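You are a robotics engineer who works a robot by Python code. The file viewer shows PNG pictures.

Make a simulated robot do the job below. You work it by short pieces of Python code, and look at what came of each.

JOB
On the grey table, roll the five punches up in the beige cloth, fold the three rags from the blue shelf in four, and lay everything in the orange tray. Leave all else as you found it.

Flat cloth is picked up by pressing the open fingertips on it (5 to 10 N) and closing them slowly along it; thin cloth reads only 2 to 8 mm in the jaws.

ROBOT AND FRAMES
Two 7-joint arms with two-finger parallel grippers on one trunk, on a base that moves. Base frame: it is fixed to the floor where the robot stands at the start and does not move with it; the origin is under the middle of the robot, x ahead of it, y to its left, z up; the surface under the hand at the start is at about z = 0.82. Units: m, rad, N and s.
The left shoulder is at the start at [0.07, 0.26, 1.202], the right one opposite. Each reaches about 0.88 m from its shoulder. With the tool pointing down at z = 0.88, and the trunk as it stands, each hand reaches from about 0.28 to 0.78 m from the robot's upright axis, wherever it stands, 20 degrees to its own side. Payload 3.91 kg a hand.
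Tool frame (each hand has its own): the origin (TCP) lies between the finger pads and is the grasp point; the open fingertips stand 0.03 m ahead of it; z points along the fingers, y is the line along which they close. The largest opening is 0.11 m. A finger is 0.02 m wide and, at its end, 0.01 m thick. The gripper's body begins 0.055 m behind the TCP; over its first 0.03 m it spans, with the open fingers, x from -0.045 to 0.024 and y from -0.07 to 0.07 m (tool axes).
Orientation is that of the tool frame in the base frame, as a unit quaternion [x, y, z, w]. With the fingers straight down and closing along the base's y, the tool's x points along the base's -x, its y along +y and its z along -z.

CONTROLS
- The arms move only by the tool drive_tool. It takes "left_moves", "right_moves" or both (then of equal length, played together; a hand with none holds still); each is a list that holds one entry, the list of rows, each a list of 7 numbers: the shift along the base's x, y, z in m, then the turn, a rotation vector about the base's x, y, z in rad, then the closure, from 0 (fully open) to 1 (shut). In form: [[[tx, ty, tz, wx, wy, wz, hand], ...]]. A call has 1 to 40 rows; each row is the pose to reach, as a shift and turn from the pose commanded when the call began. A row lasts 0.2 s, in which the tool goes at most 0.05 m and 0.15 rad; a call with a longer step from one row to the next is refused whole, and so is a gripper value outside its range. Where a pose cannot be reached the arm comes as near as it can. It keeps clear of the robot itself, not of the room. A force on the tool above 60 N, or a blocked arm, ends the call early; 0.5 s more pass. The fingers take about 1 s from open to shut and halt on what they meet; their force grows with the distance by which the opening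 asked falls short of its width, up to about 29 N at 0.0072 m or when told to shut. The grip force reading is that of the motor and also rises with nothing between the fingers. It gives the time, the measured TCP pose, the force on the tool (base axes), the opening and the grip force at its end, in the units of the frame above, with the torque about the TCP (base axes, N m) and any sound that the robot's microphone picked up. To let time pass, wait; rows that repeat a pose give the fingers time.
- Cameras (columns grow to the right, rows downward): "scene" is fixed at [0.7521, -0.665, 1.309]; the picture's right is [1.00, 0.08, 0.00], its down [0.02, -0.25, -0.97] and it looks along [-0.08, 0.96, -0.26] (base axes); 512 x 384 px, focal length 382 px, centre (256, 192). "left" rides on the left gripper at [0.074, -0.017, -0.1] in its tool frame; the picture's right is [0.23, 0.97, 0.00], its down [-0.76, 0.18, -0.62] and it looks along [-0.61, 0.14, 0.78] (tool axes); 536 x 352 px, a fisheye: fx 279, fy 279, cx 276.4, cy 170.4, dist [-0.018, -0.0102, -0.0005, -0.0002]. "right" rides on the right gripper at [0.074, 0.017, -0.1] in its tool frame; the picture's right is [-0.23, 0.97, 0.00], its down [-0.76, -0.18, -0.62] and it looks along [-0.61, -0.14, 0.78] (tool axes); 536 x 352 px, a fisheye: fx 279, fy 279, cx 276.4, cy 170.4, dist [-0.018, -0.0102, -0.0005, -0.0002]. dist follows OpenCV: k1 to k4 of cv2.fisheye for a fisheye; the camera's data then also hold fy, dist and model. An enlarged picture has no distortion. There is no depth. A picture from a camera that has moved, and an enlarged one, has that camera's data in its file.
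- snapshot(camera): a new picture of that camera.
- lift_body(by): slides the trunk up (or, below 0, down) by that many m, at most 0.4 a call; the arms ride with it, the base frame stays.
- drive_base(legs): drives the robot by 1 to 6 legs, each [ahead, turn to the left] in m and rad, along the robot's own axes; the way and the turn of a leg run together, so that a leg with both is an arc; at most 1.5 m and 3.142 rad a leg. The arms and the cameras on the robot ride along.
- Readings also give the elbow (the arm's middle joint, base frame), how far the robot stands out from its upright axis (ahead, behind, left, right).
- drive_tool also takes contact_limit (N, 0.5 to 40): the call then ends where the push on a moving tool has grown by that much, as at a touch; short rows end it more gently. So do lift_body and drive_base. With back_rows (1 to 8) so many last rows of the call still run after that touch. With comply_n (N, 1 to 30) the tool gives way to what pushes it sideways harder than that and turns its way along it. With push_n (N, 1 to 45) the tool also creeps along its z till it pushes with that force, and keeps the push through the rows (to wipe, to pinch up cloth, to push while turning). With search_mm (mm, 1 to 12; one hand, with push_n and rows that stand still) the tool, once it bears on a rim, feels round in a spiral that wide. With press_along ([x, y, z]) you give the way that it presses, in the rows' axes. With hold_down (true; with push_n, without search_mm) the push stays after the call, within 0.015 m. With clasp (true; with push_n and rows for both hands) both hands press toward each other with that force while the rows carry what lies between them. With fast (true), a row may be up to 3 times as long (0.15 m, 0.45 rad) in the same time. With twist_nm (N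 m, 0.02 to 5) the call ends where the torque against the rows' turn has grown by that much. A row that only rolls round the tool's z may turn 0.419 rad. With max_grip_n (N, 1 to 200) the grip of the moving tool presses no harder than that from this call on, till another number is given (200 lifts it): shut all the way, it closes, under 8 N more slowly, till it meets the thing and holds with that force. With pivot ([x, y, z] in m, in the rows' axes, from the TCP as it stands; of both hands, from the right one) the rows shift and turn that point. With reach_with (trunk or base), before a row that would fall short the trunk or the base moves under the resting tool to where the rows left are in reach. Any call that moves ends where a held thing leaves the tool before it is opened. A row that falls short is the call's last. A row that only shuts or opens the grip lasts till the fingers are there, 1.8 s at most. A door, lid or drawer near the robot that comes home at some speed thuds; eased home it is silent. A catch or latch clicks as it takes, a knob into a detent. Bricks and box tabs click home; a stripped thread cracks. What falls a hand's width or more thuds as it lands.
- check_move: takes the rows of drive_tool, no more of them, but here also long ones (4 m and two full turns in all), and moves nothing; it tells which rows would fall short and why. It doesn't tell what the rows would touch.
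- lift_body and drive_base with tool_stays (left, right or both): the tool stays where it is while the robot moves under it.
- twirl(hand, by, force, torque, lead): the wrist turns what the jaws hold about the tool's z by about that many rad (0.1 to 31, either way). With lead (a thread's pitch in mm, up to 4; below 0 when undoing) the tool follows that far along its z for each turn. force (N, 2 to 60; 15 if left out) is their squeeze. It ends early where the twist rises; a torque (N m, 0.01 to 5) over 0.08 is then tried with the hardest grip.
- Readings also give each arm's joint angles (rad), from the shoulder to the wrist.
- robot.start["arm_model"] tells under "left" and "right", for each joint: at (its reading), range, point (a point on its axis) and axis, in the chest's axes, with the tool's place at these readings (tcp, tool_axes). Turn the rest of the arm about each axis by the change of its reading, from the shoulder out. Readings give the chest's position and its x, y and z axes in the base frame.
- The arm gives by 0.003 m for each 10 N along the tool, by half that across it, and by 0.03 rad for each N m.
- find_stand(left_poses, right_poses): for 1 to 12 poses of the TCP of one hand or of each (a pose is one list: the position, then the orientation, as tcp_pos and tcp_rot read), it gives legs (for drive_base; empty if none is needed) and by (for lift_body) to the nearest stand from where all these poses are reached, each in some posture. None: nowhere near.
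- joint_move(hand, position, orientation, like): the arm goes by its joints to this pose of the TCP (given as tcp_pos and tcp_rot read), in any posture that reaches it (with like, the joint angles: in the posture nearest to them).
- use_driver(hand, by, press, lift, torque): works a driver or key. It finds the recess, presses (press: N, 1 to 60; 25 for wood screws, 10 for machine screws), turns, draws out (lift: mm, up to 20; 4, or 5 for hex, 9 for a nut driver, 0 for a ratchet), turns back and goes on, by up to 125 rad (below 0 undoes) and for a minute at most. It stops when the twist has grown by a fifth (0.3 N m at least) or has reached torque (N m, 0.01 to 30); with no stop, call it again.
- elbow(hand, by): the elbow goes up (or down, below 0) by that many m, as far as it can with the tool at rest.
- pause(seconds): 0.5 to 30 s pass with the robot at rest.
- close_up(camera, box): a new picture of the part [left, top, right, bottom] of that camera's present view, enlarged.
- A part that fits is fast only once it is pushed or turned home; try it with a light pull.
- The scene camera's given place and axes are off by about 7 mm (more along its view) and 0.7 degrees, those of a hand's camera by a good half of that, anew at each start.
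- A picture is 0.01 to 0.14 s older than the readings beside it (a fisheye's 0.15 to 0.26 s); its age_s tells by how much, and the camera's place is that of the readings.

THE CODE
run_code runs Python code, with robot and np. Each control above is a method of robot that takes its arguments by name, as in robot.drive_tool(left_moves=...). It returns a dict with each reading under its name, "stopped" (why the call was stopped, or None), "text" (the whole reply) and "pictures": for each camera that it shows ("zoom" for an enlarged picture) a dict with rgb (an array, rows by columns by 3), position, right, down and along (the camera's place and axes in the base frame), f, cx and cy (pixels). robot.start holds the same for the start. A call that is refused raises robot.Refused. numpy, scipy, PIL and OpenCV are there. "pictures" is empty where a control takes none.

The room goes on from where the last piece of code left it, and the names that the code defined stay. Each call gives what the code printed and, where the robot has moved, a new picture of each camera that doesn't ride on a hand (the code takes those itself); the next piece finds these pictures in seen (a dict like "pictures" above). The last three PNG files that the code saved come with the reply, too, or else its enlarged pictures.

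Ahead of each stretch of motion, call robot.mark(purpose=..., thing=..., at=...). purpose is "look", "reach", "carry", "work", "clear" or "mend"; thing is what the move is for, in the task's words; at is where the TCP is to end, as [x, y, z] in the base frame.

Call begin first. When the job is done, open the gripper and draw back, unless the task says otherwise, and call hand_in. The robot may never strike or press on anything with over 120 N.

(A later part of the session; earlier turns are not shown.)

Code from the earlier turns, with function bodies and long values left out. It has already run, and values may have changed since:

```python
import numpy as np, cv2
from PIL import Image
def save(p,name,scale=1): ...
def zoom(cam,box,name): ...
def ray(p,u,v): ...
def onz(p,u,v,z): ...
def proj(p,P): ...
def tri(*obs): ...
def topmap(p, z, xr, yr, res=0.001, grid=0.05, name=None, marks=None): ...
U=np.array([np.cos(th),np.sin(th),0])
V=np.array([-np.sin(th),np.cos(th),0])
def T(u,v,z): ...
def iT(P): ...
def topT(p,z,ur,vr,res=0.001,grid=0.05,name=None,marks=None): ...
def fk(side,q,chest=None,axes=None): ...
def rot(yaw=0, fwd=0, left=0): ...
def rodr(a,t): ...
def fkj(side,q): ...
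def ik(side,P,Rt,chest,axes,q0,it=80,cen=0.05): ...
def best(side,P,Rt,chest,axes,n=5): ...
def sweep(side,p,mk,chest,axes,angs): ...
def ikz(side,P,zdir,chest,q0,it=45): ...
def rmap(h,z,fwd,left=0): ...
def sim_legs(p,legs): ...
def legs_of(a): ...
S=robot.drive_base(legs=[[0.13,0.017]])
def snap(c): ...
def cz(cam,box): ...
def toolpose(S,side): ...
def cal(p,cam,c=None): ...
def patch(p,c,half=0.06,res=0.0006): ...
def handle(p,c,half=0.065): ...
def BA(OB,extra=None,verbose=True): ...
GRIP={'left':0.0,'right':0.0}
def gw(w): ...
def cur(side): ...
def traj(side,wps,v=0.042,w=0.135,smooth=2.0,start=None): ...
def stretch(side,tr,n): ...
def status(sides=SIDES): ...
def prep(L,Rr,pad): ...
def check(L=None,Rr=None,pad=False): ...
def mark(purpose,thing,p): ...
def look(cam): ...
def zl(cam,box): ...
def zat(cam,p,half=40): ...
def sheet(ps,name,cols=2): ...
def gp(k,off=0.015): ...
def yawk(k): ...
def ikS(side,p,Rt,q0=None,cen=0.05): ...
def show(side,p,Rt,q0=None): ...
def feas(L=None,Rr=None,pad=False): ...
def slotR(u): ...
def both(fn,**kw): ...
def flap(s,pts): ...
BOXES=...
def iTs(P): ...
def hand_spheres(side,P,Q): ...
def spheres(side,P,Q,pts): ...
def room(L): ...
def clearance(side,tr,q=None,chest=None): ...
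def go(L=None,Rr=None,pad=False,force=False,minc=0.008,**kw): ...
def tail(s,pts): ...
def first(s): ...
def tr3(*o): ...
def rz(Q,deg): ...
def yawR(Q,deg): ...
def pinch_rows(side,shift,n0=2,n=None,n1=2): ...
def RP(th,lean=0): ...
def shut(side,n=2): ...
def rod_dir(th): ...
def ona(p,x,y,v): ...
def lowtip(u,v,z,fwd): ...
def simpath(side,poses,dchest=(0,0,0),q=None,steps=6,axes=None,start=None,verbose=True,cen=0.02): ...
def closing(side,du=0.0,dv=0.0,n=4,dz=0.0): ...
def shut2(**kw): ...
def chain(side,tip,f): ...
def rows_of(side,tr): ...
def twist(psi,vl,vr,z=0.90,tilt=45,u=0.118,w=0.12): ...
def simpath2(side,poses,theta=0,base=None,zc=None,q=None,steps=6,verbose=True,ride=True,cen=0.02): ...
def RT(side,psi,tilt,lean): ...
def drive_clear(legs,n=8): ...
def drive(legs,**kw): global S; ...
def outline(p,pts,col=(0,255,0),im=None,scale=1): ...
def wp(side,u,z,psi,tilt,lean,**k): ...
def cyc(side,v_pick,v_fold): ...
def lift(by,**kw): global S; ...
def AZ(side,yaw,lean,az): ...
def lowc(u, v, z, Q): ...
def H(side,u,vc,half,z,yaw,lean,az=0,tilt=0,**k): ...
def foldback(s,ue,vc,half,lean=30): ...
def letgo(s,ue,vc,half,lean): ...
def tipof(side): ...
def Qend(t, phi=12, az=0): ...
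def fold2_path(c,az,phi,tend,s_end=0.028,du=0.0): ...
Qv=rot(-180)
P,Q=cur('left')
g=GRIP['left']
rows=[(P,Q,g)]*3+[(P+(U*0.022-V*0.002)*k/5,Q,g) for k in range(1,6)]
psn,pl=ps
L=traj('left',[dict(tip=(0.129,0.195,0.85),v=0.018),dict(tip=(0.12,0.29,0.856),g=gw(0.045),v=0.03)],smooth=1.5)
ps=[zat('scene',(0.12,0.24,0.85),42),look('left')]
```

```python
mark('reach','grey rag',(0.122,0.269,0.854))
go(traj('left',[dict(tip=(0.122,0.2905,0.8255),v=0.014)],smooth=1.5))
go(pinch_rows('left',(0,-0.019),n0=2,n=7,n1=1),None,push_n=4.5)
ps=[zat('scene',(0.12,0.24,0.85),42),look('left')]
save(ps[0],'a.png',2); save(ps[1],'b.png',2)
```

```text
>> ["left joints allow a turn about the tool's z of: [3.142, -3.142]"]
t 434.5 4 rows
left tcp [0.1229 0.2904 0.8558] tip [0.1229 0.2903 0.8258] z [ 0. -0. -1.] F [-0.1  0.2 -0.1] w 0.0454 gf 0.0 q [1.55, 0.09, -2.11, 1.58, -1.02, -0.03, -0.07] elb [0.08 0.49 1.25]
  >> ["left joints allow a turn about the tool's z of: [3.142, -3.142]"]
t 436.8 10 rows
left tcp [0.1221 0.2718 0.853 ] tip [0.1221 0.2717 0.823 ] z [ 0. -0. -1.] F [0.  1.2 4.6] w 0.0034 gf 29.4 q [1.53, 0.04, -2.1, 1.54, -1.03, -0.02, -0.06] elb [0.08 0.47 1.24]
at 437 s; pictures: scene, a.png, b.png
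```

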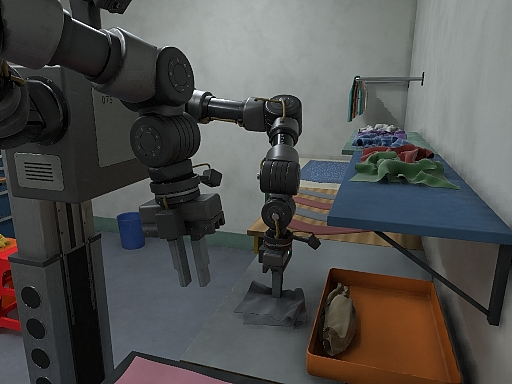

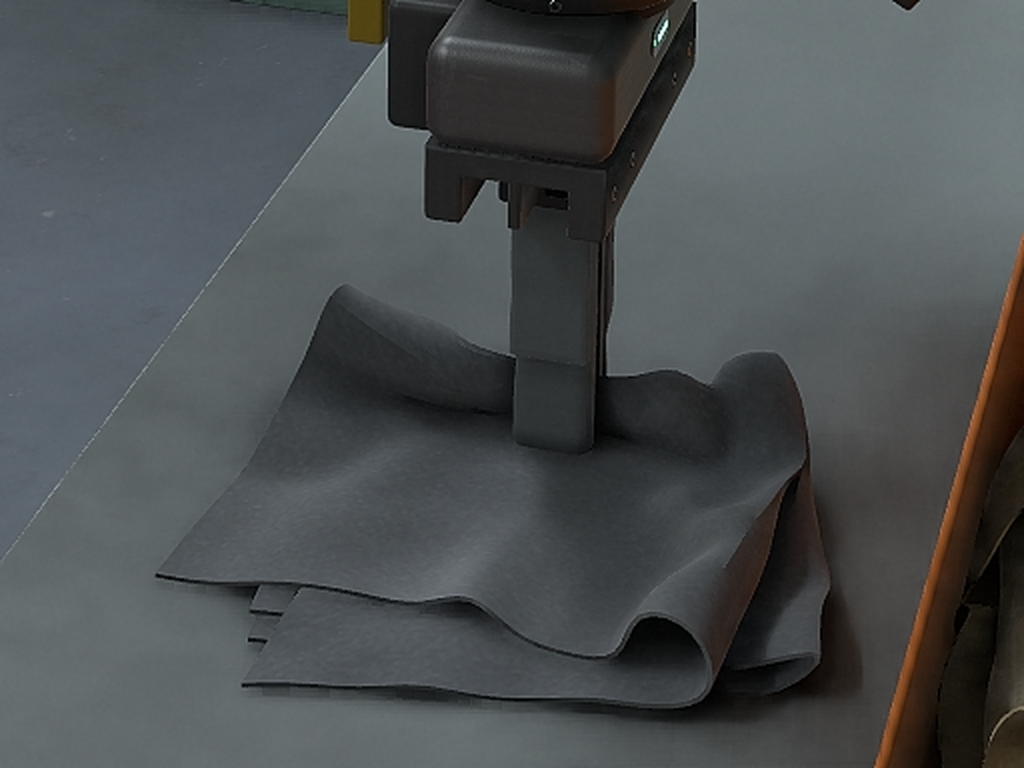

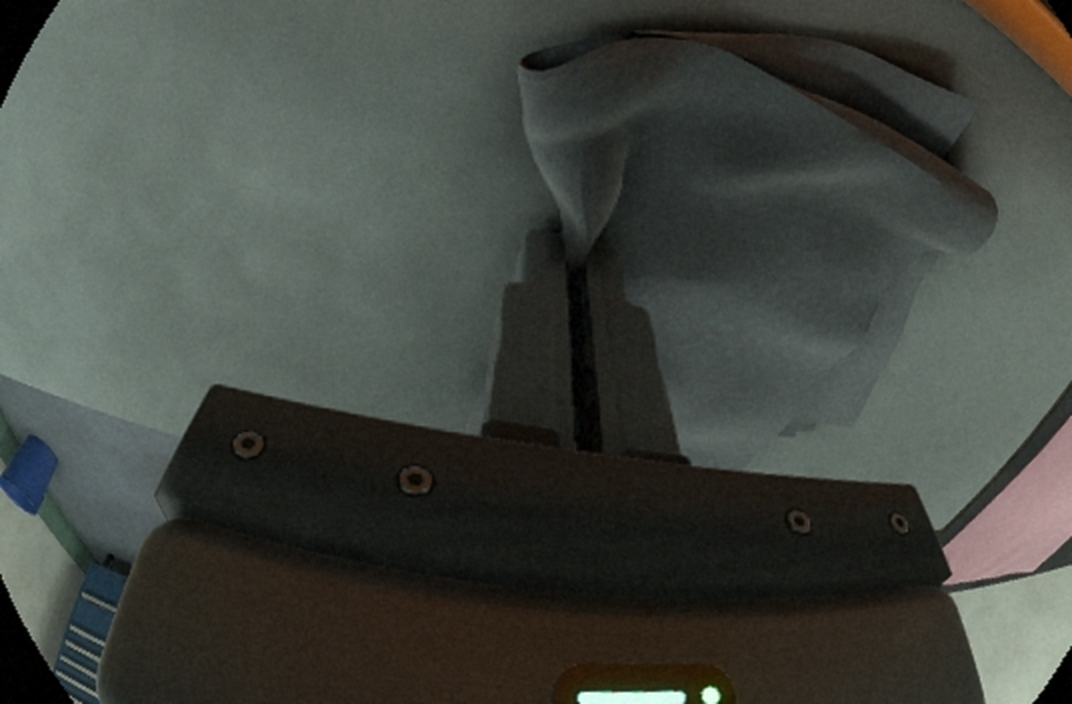

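```python
mark('carry','grey rag',(0.122,0.235,0.975))
go(traj('left',[dict(tip=(0.122,0.262,0.87),v=0.016),dict(tip=(0.122,0.235,0.945),v=0.02)]))
ps=[zat('scene',(0.12,0.24,0.89),48),look('left')]
save(ps[0],'a.png',2); save(ps[1],'b.png',2)
```

```text
>> ["left joints allow a turn about the tool's z of: [3.316, -2.967]"]
t 439.3 9 rows
left tcp [0.1225 0.2347 0.9735] tip [0.1226 0.2346 0.9435] z [ 0. -0. -1.] F [ 0.4  0.4 -0.5] w 0.0032 gf 28.7 q [1.74, 0.0, -1.94, 1.62, -1.19, 0.14, 0.05] elb [0.08 0.45 1.32]
at 440 s; pictures: scene, a.png, b.png
```

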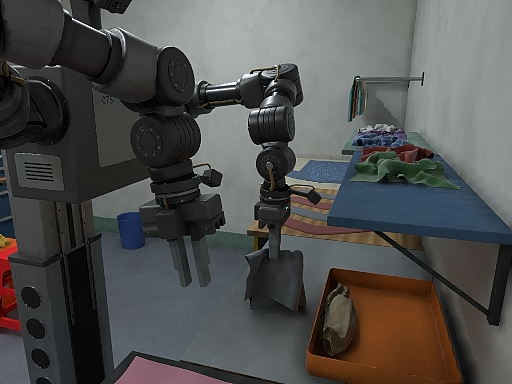

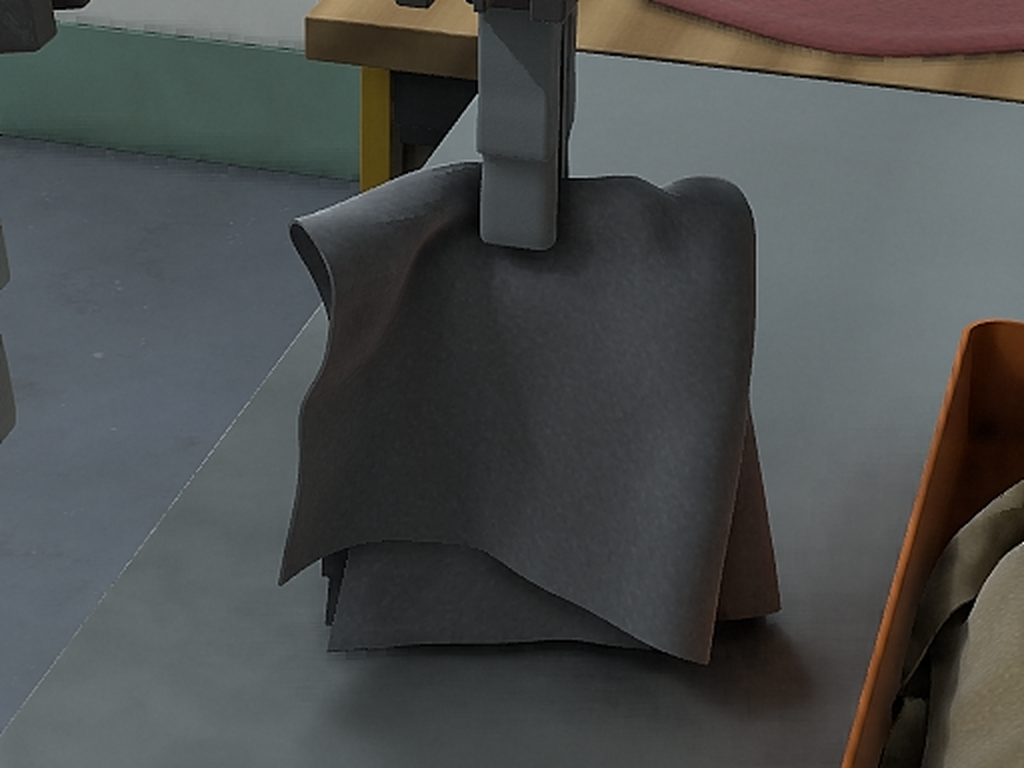

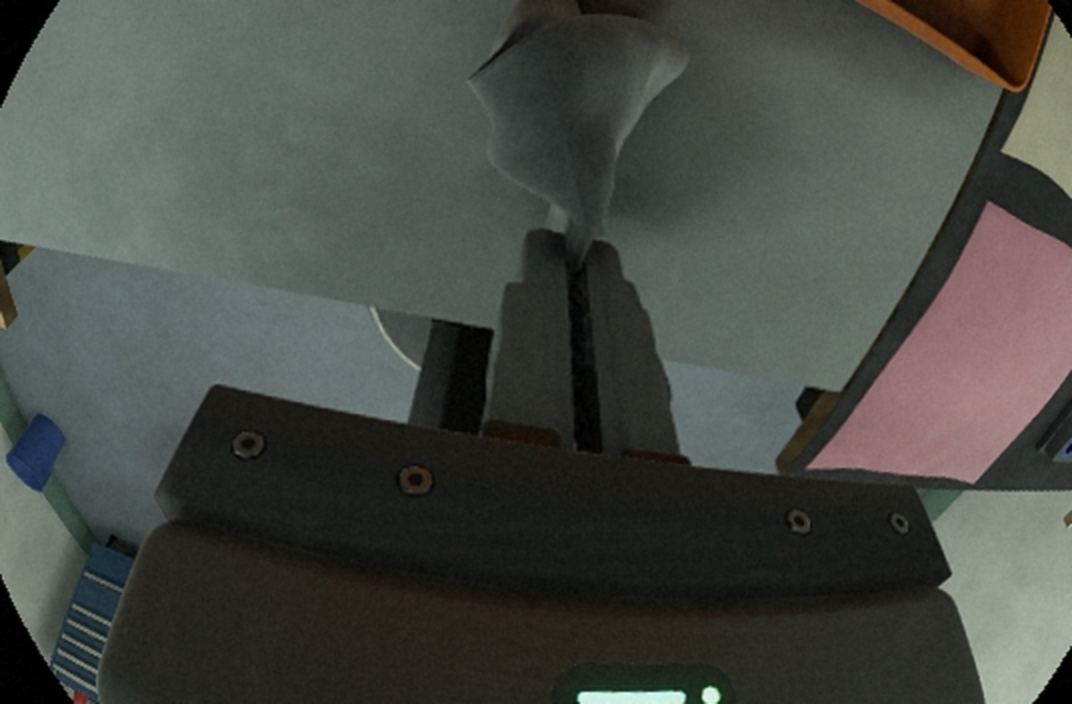

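```python
BOXES['roll']=((0.245,0.08,0.82),(0.305,0.33,0.862))
def trayin(side,yaw,vc,u0=0.12,v0=None,dz=0.0,az=0):
    Q=lambda l: yawR(rot(yaw,l),az)
    return [dict(tip=(0.17,vc,0.985),R=Q(22)),dict(tip=(0.29,vc,0.985),R=Q(50),v=0.03),dict(tip=(0.37,vc,0.972),R=Q(64),v=0.025),dict(tip=(0.435,vc,0.95+dz),R=Q(66),v=0.02)]
def traylay(side,yaw,vc,dz=0.0,az=0,ue=0.352):
    Q=lambda l: yawR(rot(yaw,l),az)
    return [dict(tip=(0.432,vc,0.928+dz),R=Q(62),v=0.015),dict(tip=(0.395,vc,0.895+dz),R=Q(52),v=0.018),dict(tip=(ue,vc,0.856+dz),R=Q(40),v=0.016)]
for yaw in (-90,-270):
    L=traj('left',trayin('left',yaw,0.29)+traylay('left',yaw,0.29))
    print(yaw,len(L),feas(L)[1][:300])
    c=clearance('left',L)
    for k in range(0,len(L),2): print('  ',np.round(iT(L[k][0]+0.03*L[k][1][:,2]),3),round(c[k][0],3),c[k][1:])
    print('  ',c[-1])
```

```text
-90 32 every row is in reach
   [0.124 0.236 0.944] 0.041 ('camera', 'blue shelf')
   [0.13  0.242 0.95 ] 0.045 ('camera', 'blue shelf')
   [0.138 0.251 0.957] 0.055 ('camera', 'blue shelf')
   [0.146 0.259 0.963] 0.071 ('camera', 'blue shelf')
   [0.154 0.269 0.97 ] 0.066 ('body', 'blue shelf')
   [0.162 0.278 0.977] 0.059 ('body', 'blue shelf')
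   [0.174 0.288 0.983] 0.054 ('body', 'blue shelf')
   [0.227 0.29  0.984] 0.026 ('body', 'blue shelf')
   [0.289 0.29  0.984] 0.007 ('body', 'blue shelf')
   [0.34  0.29  0.977] 0.003 ('body', 'blue shelf')
   [0.385 0.29  0.967] 0.021 ('body', 'blue shelf')
   [0.421 0.29  0.954] 0.004 ('j5', 'blue shelf')
   [0.43 0.29 0.93] -0.007 ('j5', 'blue shelf')
   [0.405 0.29  0.904] -0.001 ('j5', 'blue shelf')
   [0.378 0.29  0.879] 0.004 ('j5', 'blue shelf')
   [0.355 0.29  0.859] 0.005 ('body', 'tray front')
   (0.002376454139929131, 'body', 'tray front')
-270 32 every row is in reach
   [0.124 0.236 0.944] 0.04 ('camera', 'blue shelf')
   [0.13  0.245 0.95 ] 0.036 ('camera', 'blue shelf')
   [0.138 0.255 0.957] 0.038 ('camera', 'blue shelf')
   [0.146 0.264 0.963] 0.048 ('camera', 'blue shelf')
   [0.154 0.273 0.97 ] 0.063 ('camera', 'blue shelf')
   [0.162 0.281 0.977] 0.059 ('body', 'blue shelf')
   [0.173 0.288 0.983] 0.054 ('body', 'blue shelf')
   [0.227 0.29  0.984] 0.026 ('body', 'blue shelf')
   [0.289 0.29  0.984] 0.007 ('body', 'blue shelf')
   [0.34  0.29  0.977] 0.003 ('body', 'blue shelf')
   [0.385 0.29  0.967] 0.021 ('body', 'blue shelf')
   [0.421 0.29  0.954] 0.009 ('j5', 'blue shelf')
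   [0.43 0.29 0.93] -0.002 ('j5', 'blue shelf')
   [0.405 0.29  0.904] 0.005 ('j5', 'blue shelf')
   [0.378 0.29  0.879] 0.011 ('j5', 'blue shelf')
   [0.355 0.29  0.859] 0.005 ('body', 'tray front')
   (0.002376454139929131, 'body', 'tray front')
at 440 s; pictures: scene
```

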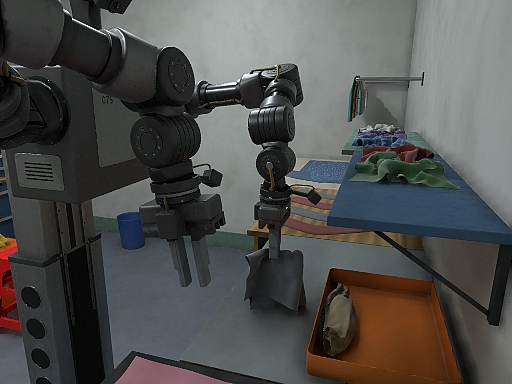

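```python
def best_lean(side,yaw,pts_,q=None,az=0,leans=range(20,92,3),show=True):
    q=np.array(S[side+'_joint angles']) if q is None else q; out=[]
    ch=np.array(S['chest position']); ax=S['chest axes']
    for tp in pts_:
        res=[]
        for l in leans:
            Q=yawR(rot(yaw,l),az); P=T(*tp)-0.03*Q[:,2]
            qq,ep,er,pp=ik(side,P,Q,ch,ax,q,it=40,cen=0)
            r=room(spheres(side,P,Q,pp)); res.append((r[0] if ep<0.003 and er<0.03 else -1,l,r[1],r[2],qq))
        b=max(res,key=lambda a:a[0]); q=b[4]; out.append(b[:4])
        if show: print(tp,'best',round(b[0],3),b[1:4],' ok range',[r[1] for r in res if r[0]>0.015])
    return out
# start from the posture at the first waypoint
q=np.array(S['left_joint angles'])
for P,Q,g in traj('left',[dict(tip=(0.17,0.29,0.985),R=rot(-90,22))]):
    q,_,_,_=ik('left',P,Q,np.array(S['chest position']),S['chest axes'],q,it=12,cen=0)
best_lean('left',-90,[(0.22,0.29,0.985),(0.29,0.29,0.98),(0.35,0.29,0.97),(0.40,0.29,0.955),(0.435,0.29,0.94),(0.43,0.29,0.92),(0.395,0.29,0.895),(0.37,0.29,0.875),(0.352,0.29,0.862),(0.352,0.29,0.85)],q)
```

```text
(0.22, 0.29, 0.985) best 0.09 (65, 'body', 'blue shelf')  ok range [26, 29, 32, 35, 38, 41, 44, 47, 50, 53, 56, 59, 62, 65]
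(0.29, 0.29, 0.98) best 0.055 (77, 'body', 'blue shelf')  ok range [56, 59, 62, 65, 68, 71, 74, 77, 86, 89]
(0.35, 0.29, 0.97) best 0.042 (77, 'body', 'blue shelf')  ok range [65, 68, 71, 74, 77, 80, 83, 86, 89]
(0.4, 0.29, 0.955) best 0.04 (77, 'j5', 'blue shelf')  ok range [62, 65, 68, 71, 74, 77, 80, 83, 86, 89]
(0.435, 0.29, 0.94) best 0.029 (80, 'body', 'roll')  ok range [74, 77, 80, 83]
(0.43, 0.29, 0.92) best 0.022 (71, 'j5', 'blue shelf')  ok range [71, 74, 77]
(0.395, 0.29, 0.895) best 0.018 (59, 'body', 'roll')  ok range [59]
(0.37, 0.29, 0.875) best 0.013 (50, 'body', 'tray front')  ok range []
(0.352, 0.29, 0.862) best 0.006 (41, 'body', 'tray front')  ok range []
(0.352, 0.29, 0.85) best 0.001 (38, 'body', 'tray front')  ok range []
at 440 s; pictures: none, as the robot has not moved
```

```python
def trayin(side,yaw,vc,az=0):
    Q=lambda l: yawR(rot(yaw,l),az)
    return [dict(tip=(0.175,vc,0.985),R=Q(42)),dict(tip=(0.28,vc,0.982),R=Q(69),v=0.026),dict(tip=(0.35,vc,0.97),R=Q(74),v=0.024),dict(tip=(0.40,vc,0.952),R=Q(75),v=0.018)]
L=traj('left',trayin('left',-90,0.288)); print(len(L),min(clearance('left',L),key=lambda a:a[0]))
mark('carry','grey rag',(0.371,0.288,0.96))
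go(L)
ps=[zat('scene',(0.38,0.28,0.89),55),look('left')]
save(ps[0],'a.png',2); save(ps[1],'b.png',2)
```

```text
25 (0.03561422494829094, 'body', 'blue shelf')
  >> ["left joints allow a turn about the tool's z of: [4.363, -4.538]"]
t 445.5 25 rows
left tcp [0.3712 0.288  0.9601] tip [0.4001 0.2878 0.9522] z [ 0.97 -0.01 -0.26] F [ 0.   0.3 -0.4] w 0.0032 gf 28.8 q [1.58, -0.05, -2.48, 1.3, -0.44, -1.06, 1.32] elb [0.08 0.44 1.25]
at 447 s; pictures: scene, a.png, b.png
```

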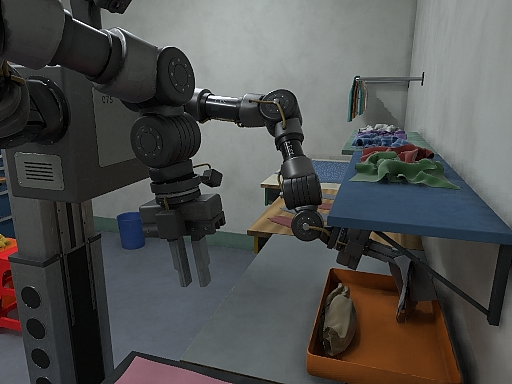

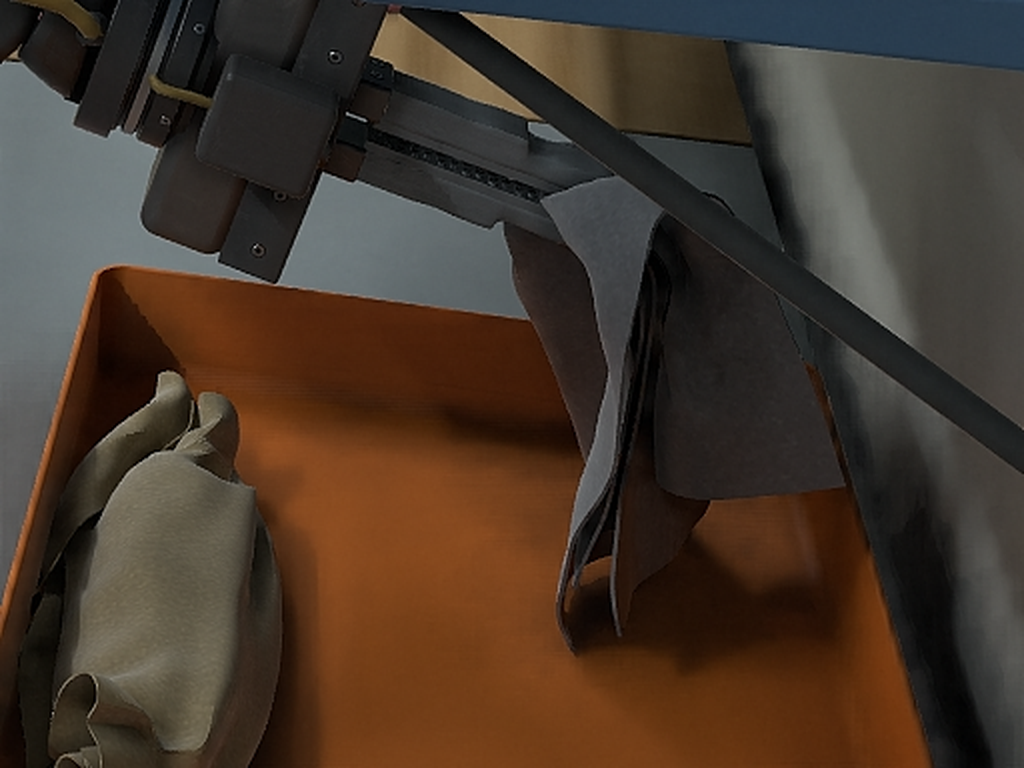

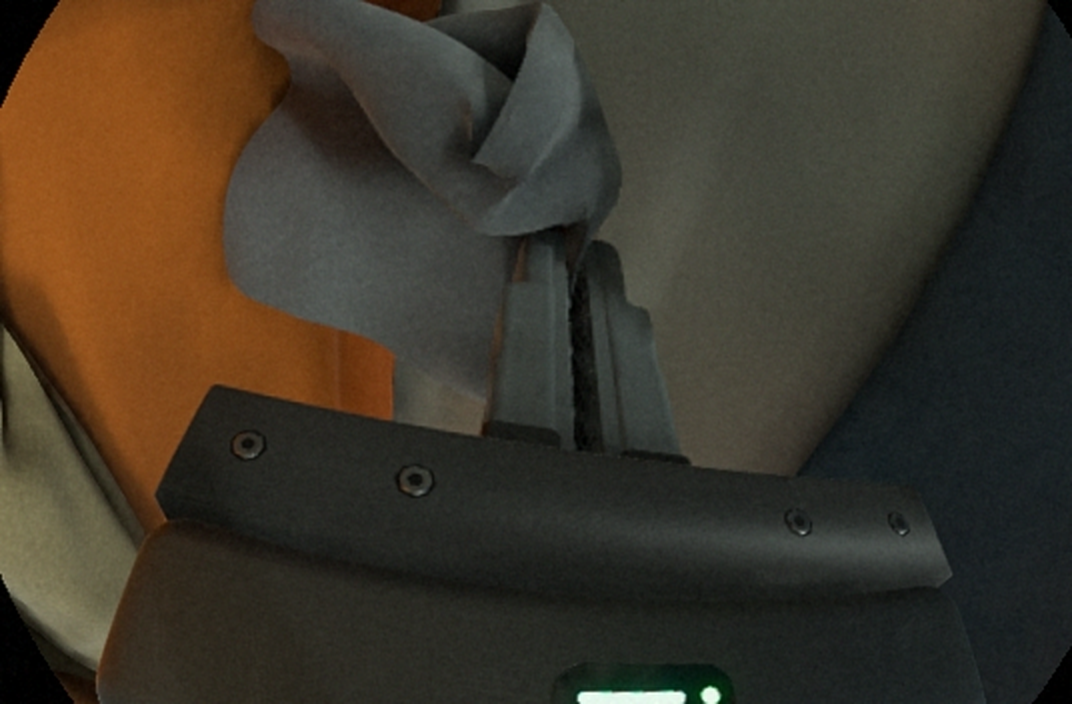

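```python
psn,pl=ps
for n,x,y in [('L1 corner',575,650),('L3 corner',620,635),('L4 flare',845,487),('L4 fold',680,495),('L3 mid',708,503),('spine hem end',543,200),('spine top',615,178),('spine loop end',505,225),('left low',590,450)]:
    print(n,[ona(psn,x/2,y/2,v) for v in (0.22,0.25,0.29,0.33)])
print(iT(onz(psn,575/2,655/2,0.824)))
save(zl('left',[90,0,330,220]),'a.png',2)
save(zat('scene',(0.42,0.28,0.89),36),'b.png',2)
```

```text
L1 corner [array([0.4006, 0.22  , 0.8357]), array([0.404 , 0.25  , 0.8174]), array([0.4085, 0.29  , 0.793 ]), array([0.413 , 0.33  , 0.7685])]
L3 corner [array([0.4127, 0.22  , 0.8434]), array([0.4165, 0.25  , 0.8253]), array([0.4217, 0.29  , 0.8013]), array([0.4268, 0.33  , 0.7773])]
L4 flare [array([0.4678, 0.22  , 0.9034]), array([0.4737, 0.25  , 0.8877]), array([0.4817, 0.29  , 0.8668]), array([0.4897, 0.33  , 0.8459])]
L4 fold [array([0.4242, 0.22  , 0.8928]), array([0.4285, 0.25  , 0.8767]), array([0.4342, 0.29  , 0.8552]), array([0.4399, 0.33  , 0.8337])]
L3 mid [array([0.432 , 0.22  , 0.8916]), array([0.4366, 0.25  , 0.8754]), array([0.4428, 0.29  , 0.8539]), array([0.4489, 0.33  , 0.8324])]
spine hem end [array([0.3772, 0.22  , 0.9806]), array([0.3796, 0.25  , 0.9679]), array([0.3829, 0.29  , 0.951 ]), array([0.3862, 0.33  , 0.9341])]
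spine top [array([0.3959, 0.22  , 0.9902]), array([0.3991, 0.25  , 0.9779]), array([0.4034, 0.29  , 0.9615]), array([0.4076, 0.33  , 0.9451])]
spine loop end [array([0.3675, 0.22  , 0.9712]), array([0.3696, 0.25  , 0.9581]), array([0.3724, 0.29  , 0.9407]), array([0.3751, 0.33  , 0.9233])]
left low [array([0.3981, 0.22  , 0.9029]), array([0.4013, 0.25  , 0.8872]), array([0.4057, 0.29  , 0.8663]), array([0.4101, 0.33  , 0.8453])]
[0.40266056 0.23635597 0.824     ]
at 447 s; pictures: a.png, b.png
```

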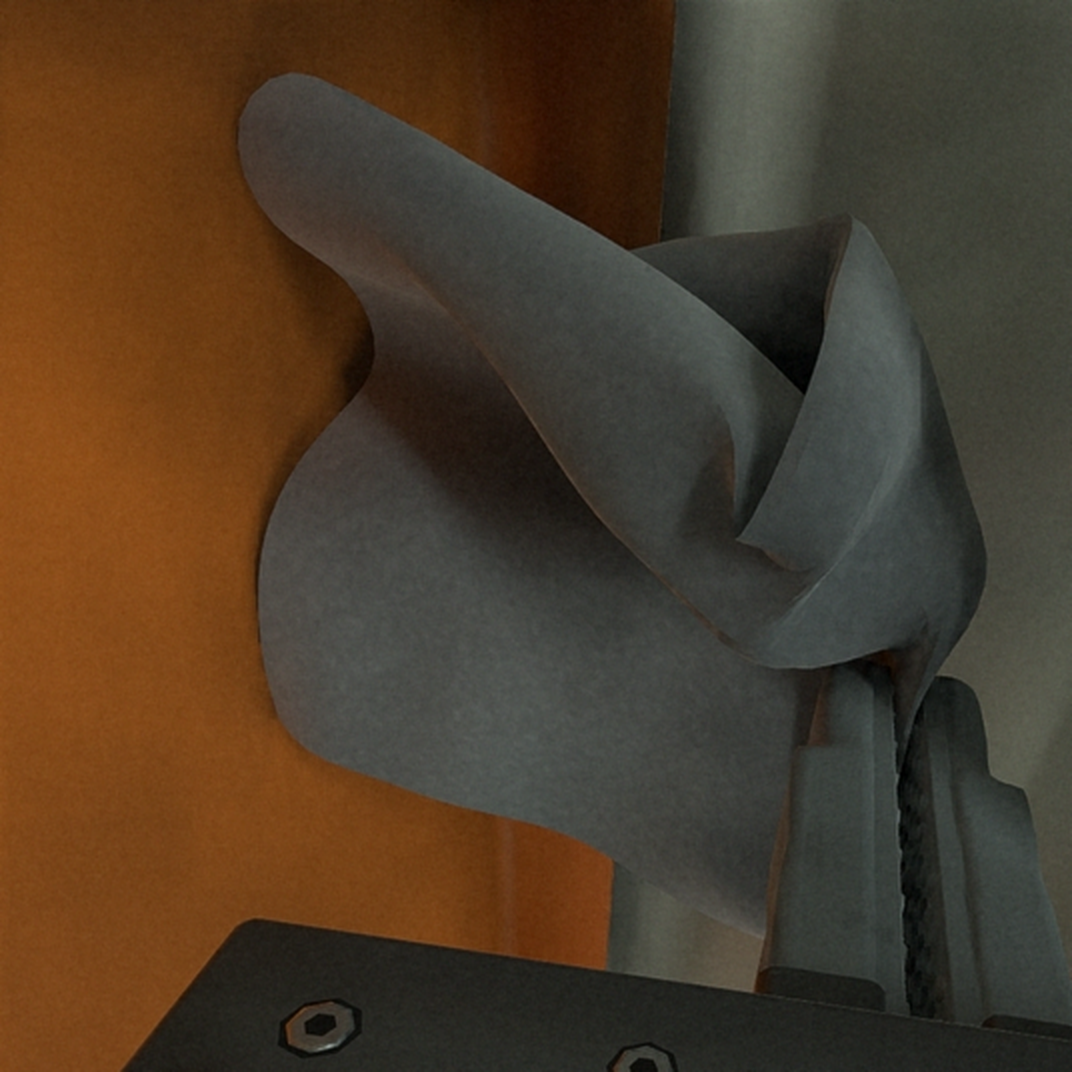

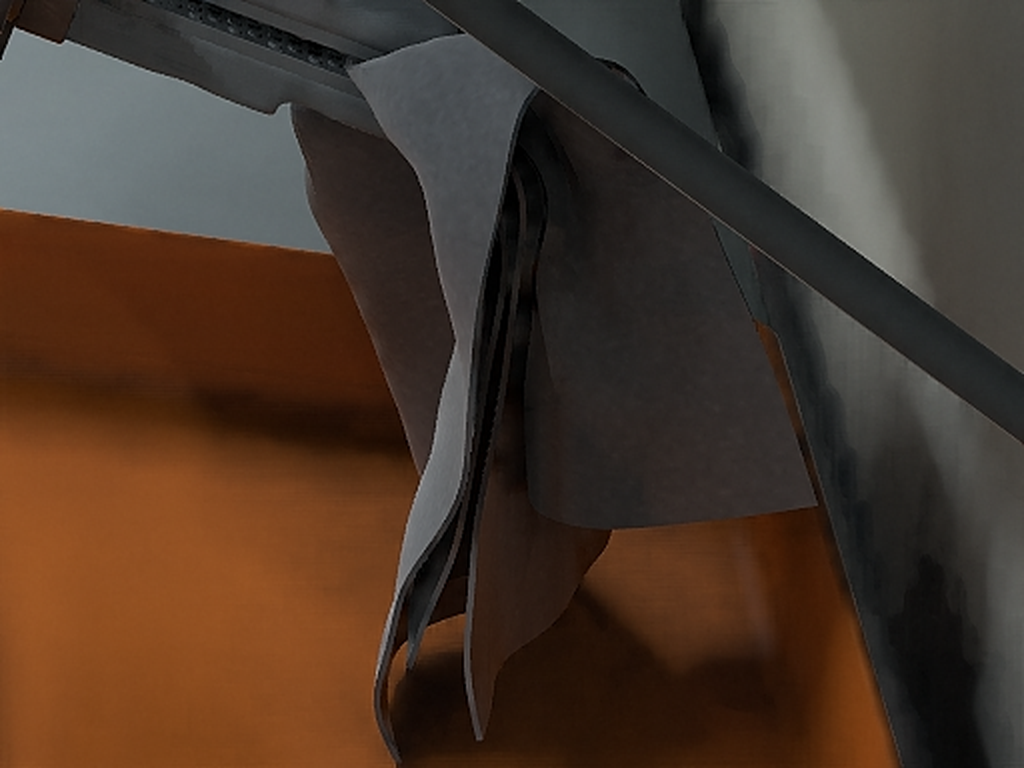

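```python
vc=0.288
L=traj('left',[dict(tip=(0.44,vc,0.955),R=rot(-90,80),v=0.016),dict(tip=(0.44,vc,0.94),R=rot(-90,78),v=0.01),dict(tip=(0.41,vc,0.922),R=rot(-90,68),v=0.014),dict(tip=(0.388,vc,0.894),R=rot(-90,57),v=0.014)],smooth=1.5)
c=clearance('left',L); print([round(x[0],3) for x in c])
mark('carry','grey rag',(0.363,vc,0.91))
go(L)
ps=[zat('scene',(0.40,0.28,0.87),45),look('left')]
save(ps[0],'a.png',2); save(ps[1],'b.png',2)
```

```text
[0.032, 0.027, 0.022, 0.023, 0.024, 0.023, 0.023, 0.022, 0.021, 0.02]
  clearance left row 9 0.02 ('j5', 'blue shelf')
  >> ["left joints allow a turn about the tool's z of: [4.363, -4.538]"]
t 448.9 10 rows
left tcp [0.3621 0.288  0.9103] tip [0.3874 0.2881 0.8941] z [ 0.84  0.01 -0.54] F [ 0.1  0.3 -0.2] w 0.0032 gf 29.2 q [1.42, 0.1, -2.07, 1.23, -0.52, -0.87, 0.93] elb [0.08 0.49 1.2 ]
at 449 s; pictures: scene, a.png, b.png
```

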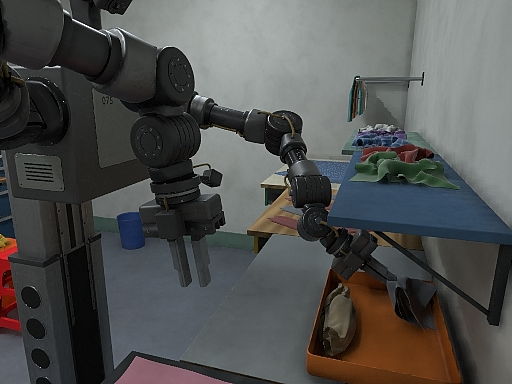

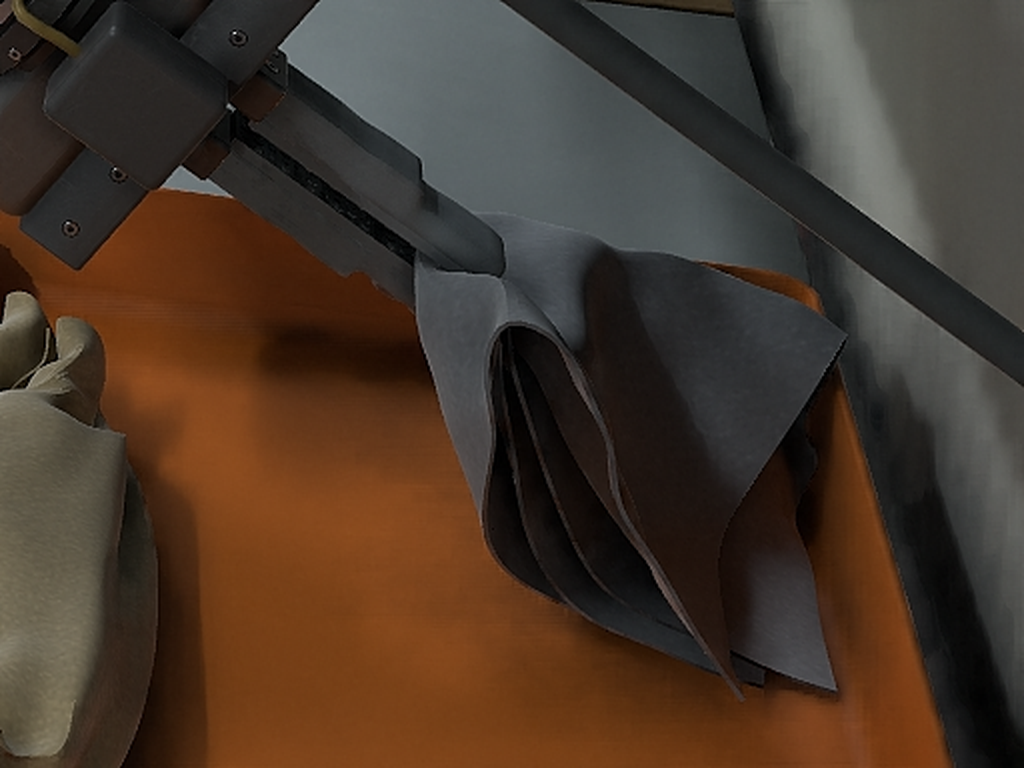

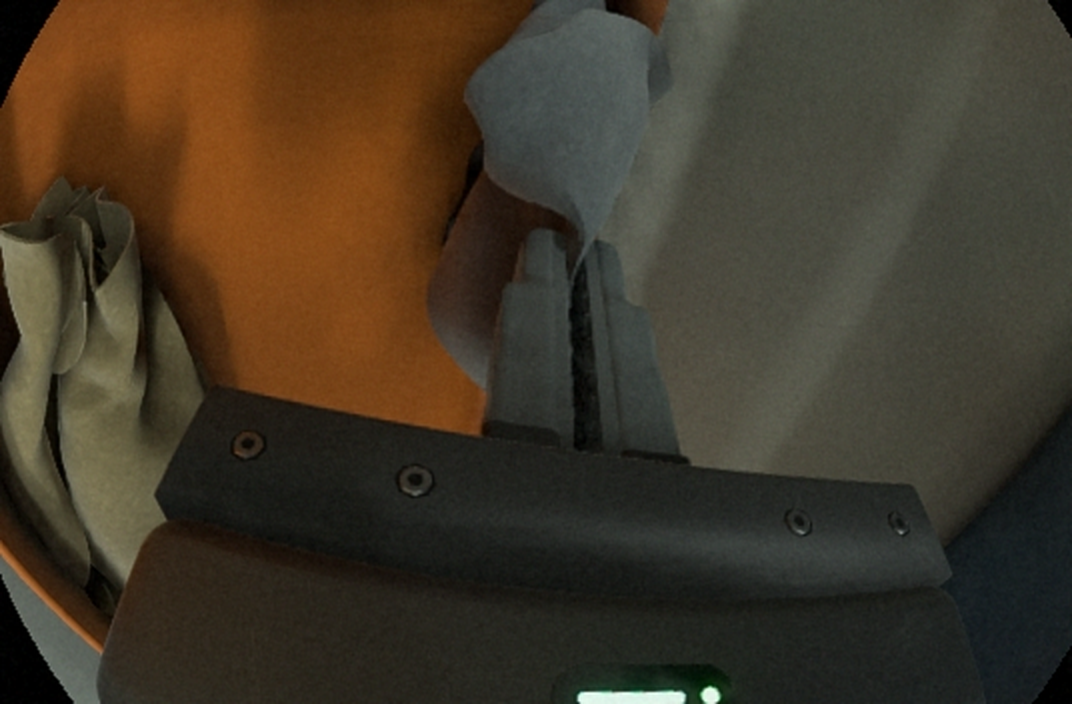

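```python
L=traj('left',[dict(tip=(0.362,vc,0.872),R=rot(-90,47),v=0.014),dict(tip=(0.338,vc,0.854),R=rot(-90,35),v=0.014)],smooth=1.5)
c=clearance('left',L); print([(round(x[0],3),x[2]) for x in c])
mark('carry','grey rag',(0.321,vc,0.879))
go(L,minc=0.002)
ps=[zat('scene',(0.39,0.28,0.86),45),look('left')]
save(ps[0],'a.png',2); save(ps[1],'b.png',2)
```

```text
[(0.019, 'blue shelf'), (0.016, 'blue shelf'), (0.011, 'tray front'), (0.006, 'tray front'), (0.0, 'blue shelf'), (-0.002, 'blue shelf')]
  clearance left row 5 -0.002 ('j5', 'blue shelf')
Traceback (most recent call last):
  File "code190", line 4, in <module>
    go(L,minc=0.002)
    ~~^^^^^^^^^^^^^^
  File "code34", line 43, in go
    if c[k][0]<minc: raise RuntimeError('not moved: too near')
                     ^^^^^^^^^^^^^^^^^^^^^^^^^^^^^^^^^^^^^^^^^
RuntimeError: not moved: too near
at 449 s; pictures: scene
```

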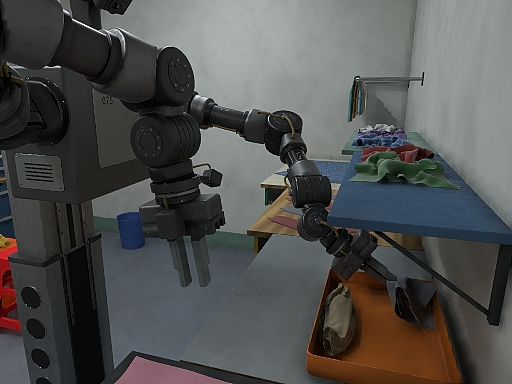

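```python
L=traj('left',[dict(tip=(0.362,vc,0.873),R=rot(-90,49),v=0.014),dict(tip=(0.34,vc,0.86),R=rot(-90,40),v=0.014)],smooth=1.5)
c=clearance('left',L); print([(round(x[0],3),x[2]) for x in c])
mark('carry','grey rag',(0.321,vc,0.883))
go(L,minc=0.002)
ps=[zat('scene',(0.39,0.28,0.86),45),look('left')]
save(ps[0],'a.png',2); save(ps[1],'b.png',2)
```

```text
[(0.019, 'roll'), (0.018, 'roll'), (0.01, 'tray front'), (0.003, 'tray front'), (0.004, 'tray front'), (0.004, 'tray front')]
  clearance left row 3 0.003 ('body', 'tray front')
  >> ["left joints allow a turn about the tool's z of: [4.538, -4.712]"]
t 450.6 6 rows
left tcp [0.3205 0.2877 0.8824] tip [0.3396 0.2876 0.8593] z [ 0.64 -0.   -0.77] F [ 0.1  0.1 -0.6] w 0.0032 gf 28.7 q [1.39, 0.12, -1.91, 1.22, -0.82, -0.66, 1.01] elb [0.08 0.5  1.19]
at 451 s; pictures: scene, a.png, b.png
```

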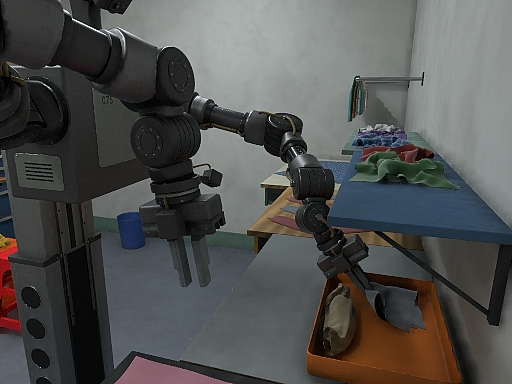

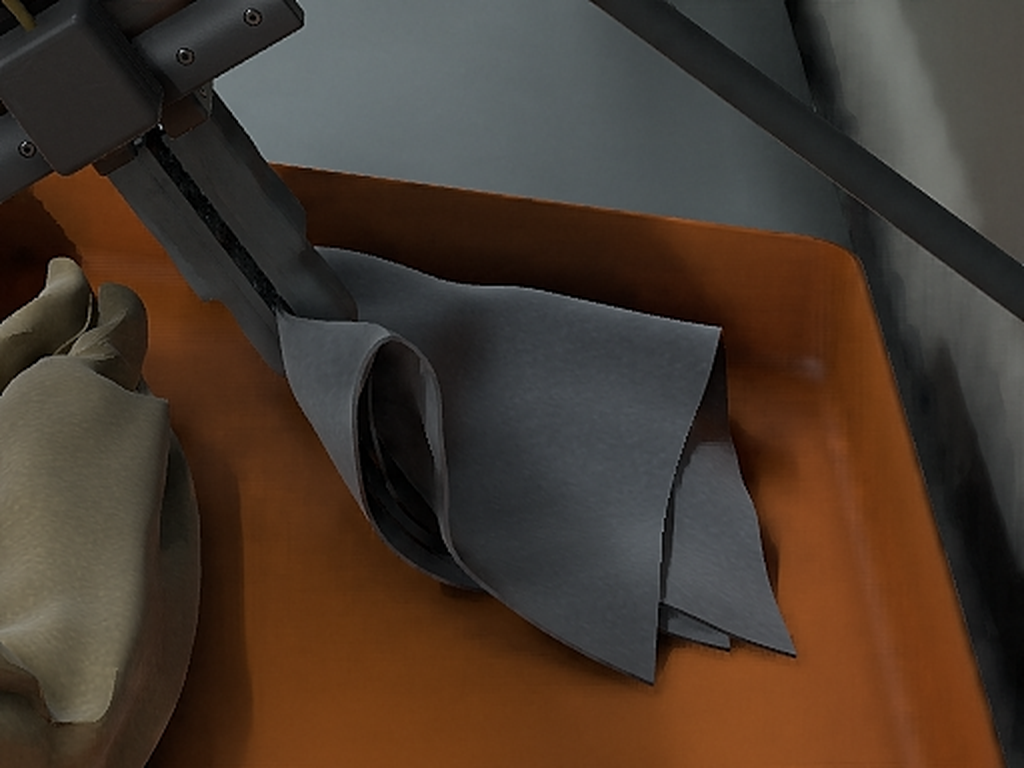

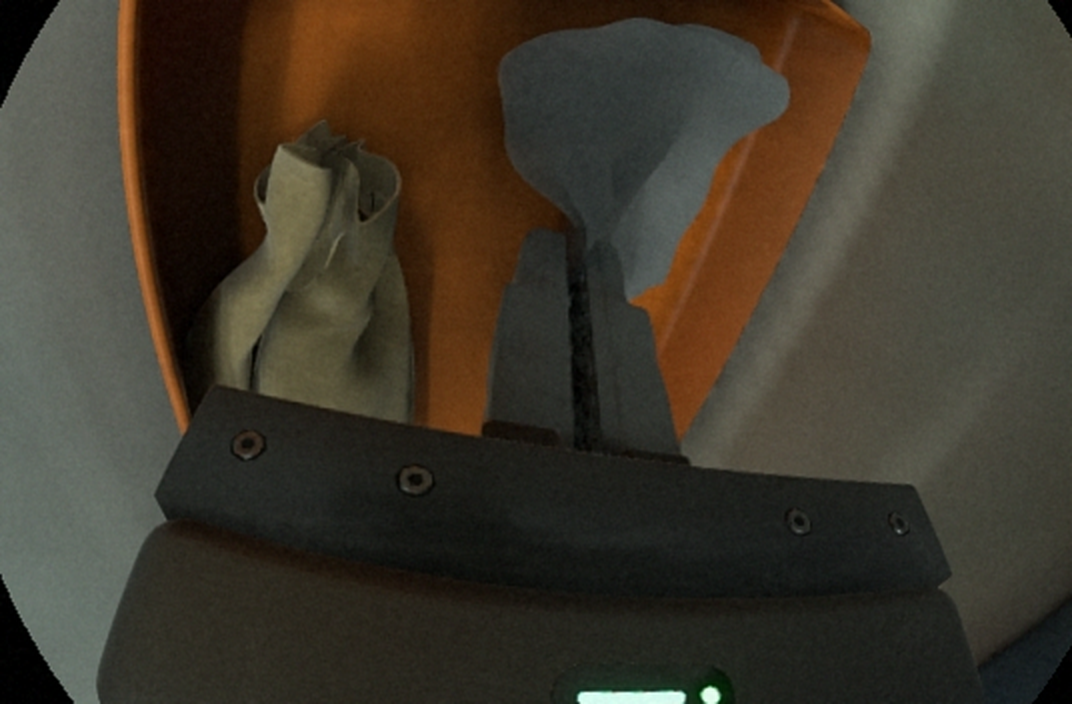

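```python
L=traj('left',[dict(tip=(0.327,vc,0.857),R=rot(-90,35),v=0.01),dict(tip=(0.322,vc,0.857),R=rot(-90,33),g=gw(0.016),n=2.5),dict(tip=(0.30,vc,0.872),R=rot(-90,35),v=0.012),dict(tip=(0.25,vc+0.01,0.925),R=rot(-90,35),v=0.025),dict(tip=(0.17,vc+0.04,0.99),R=rot(-110,32))],smooth=1.5)
c=clearance('left',L); print([(round(x[0],3),x[2]) for x in c])
mark('clear','grey rag',(0.154,vc+0.04,1.015))
go(L,minc=0.002)
ps=[zat('scene',(0.38,0.26,0.84),45),look('left')]
save(ps[0],'a.png',2); save(ps[1],'b.png',2)
Image.fromarray(topT(ps[0],0.83,(0.22,0.52),(0.0,0.42),res=0.0005)).save('c.png')
```

```text
[(0.006, 'tray front'), (0.006, 'blue shelf'), (0.005, 'blue shelf'), (0.005, 'blue shelf'), (0.01, 'blue shelf'), (0.02, 'blue shelf'), (0.031, 'blue shelf'), (0.047, 'blue shelf'), (0.049, 'blue shelf'), (0.042, 'blue shelf'), (0.05, 'blue shelf'), (0.065, 'blue shelf'), (0.073, 'blue shelf')]
  clearance left row 3 0.005 ('j5', 'blue shelf')
  >> ["left joints allow a turn about the tool's z of: [4.538, -1.396]"]
t 454.0 13 rows
left tcp [0.1549 0.3286 1.0154] tip [0.1708 0.3286 0.99  ] z [ 0.53 -0.   -0.85] F [ 0.3  0.3 -0.1] w 0.0155 gf 0.0 q [1.85, 0.18, -2.04, 2.09, -1.25, -0.5, 1.55] elb [0.07 0.52 1.36]
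at 454 s; pictures: scene, a.png, b.png, c.png
```

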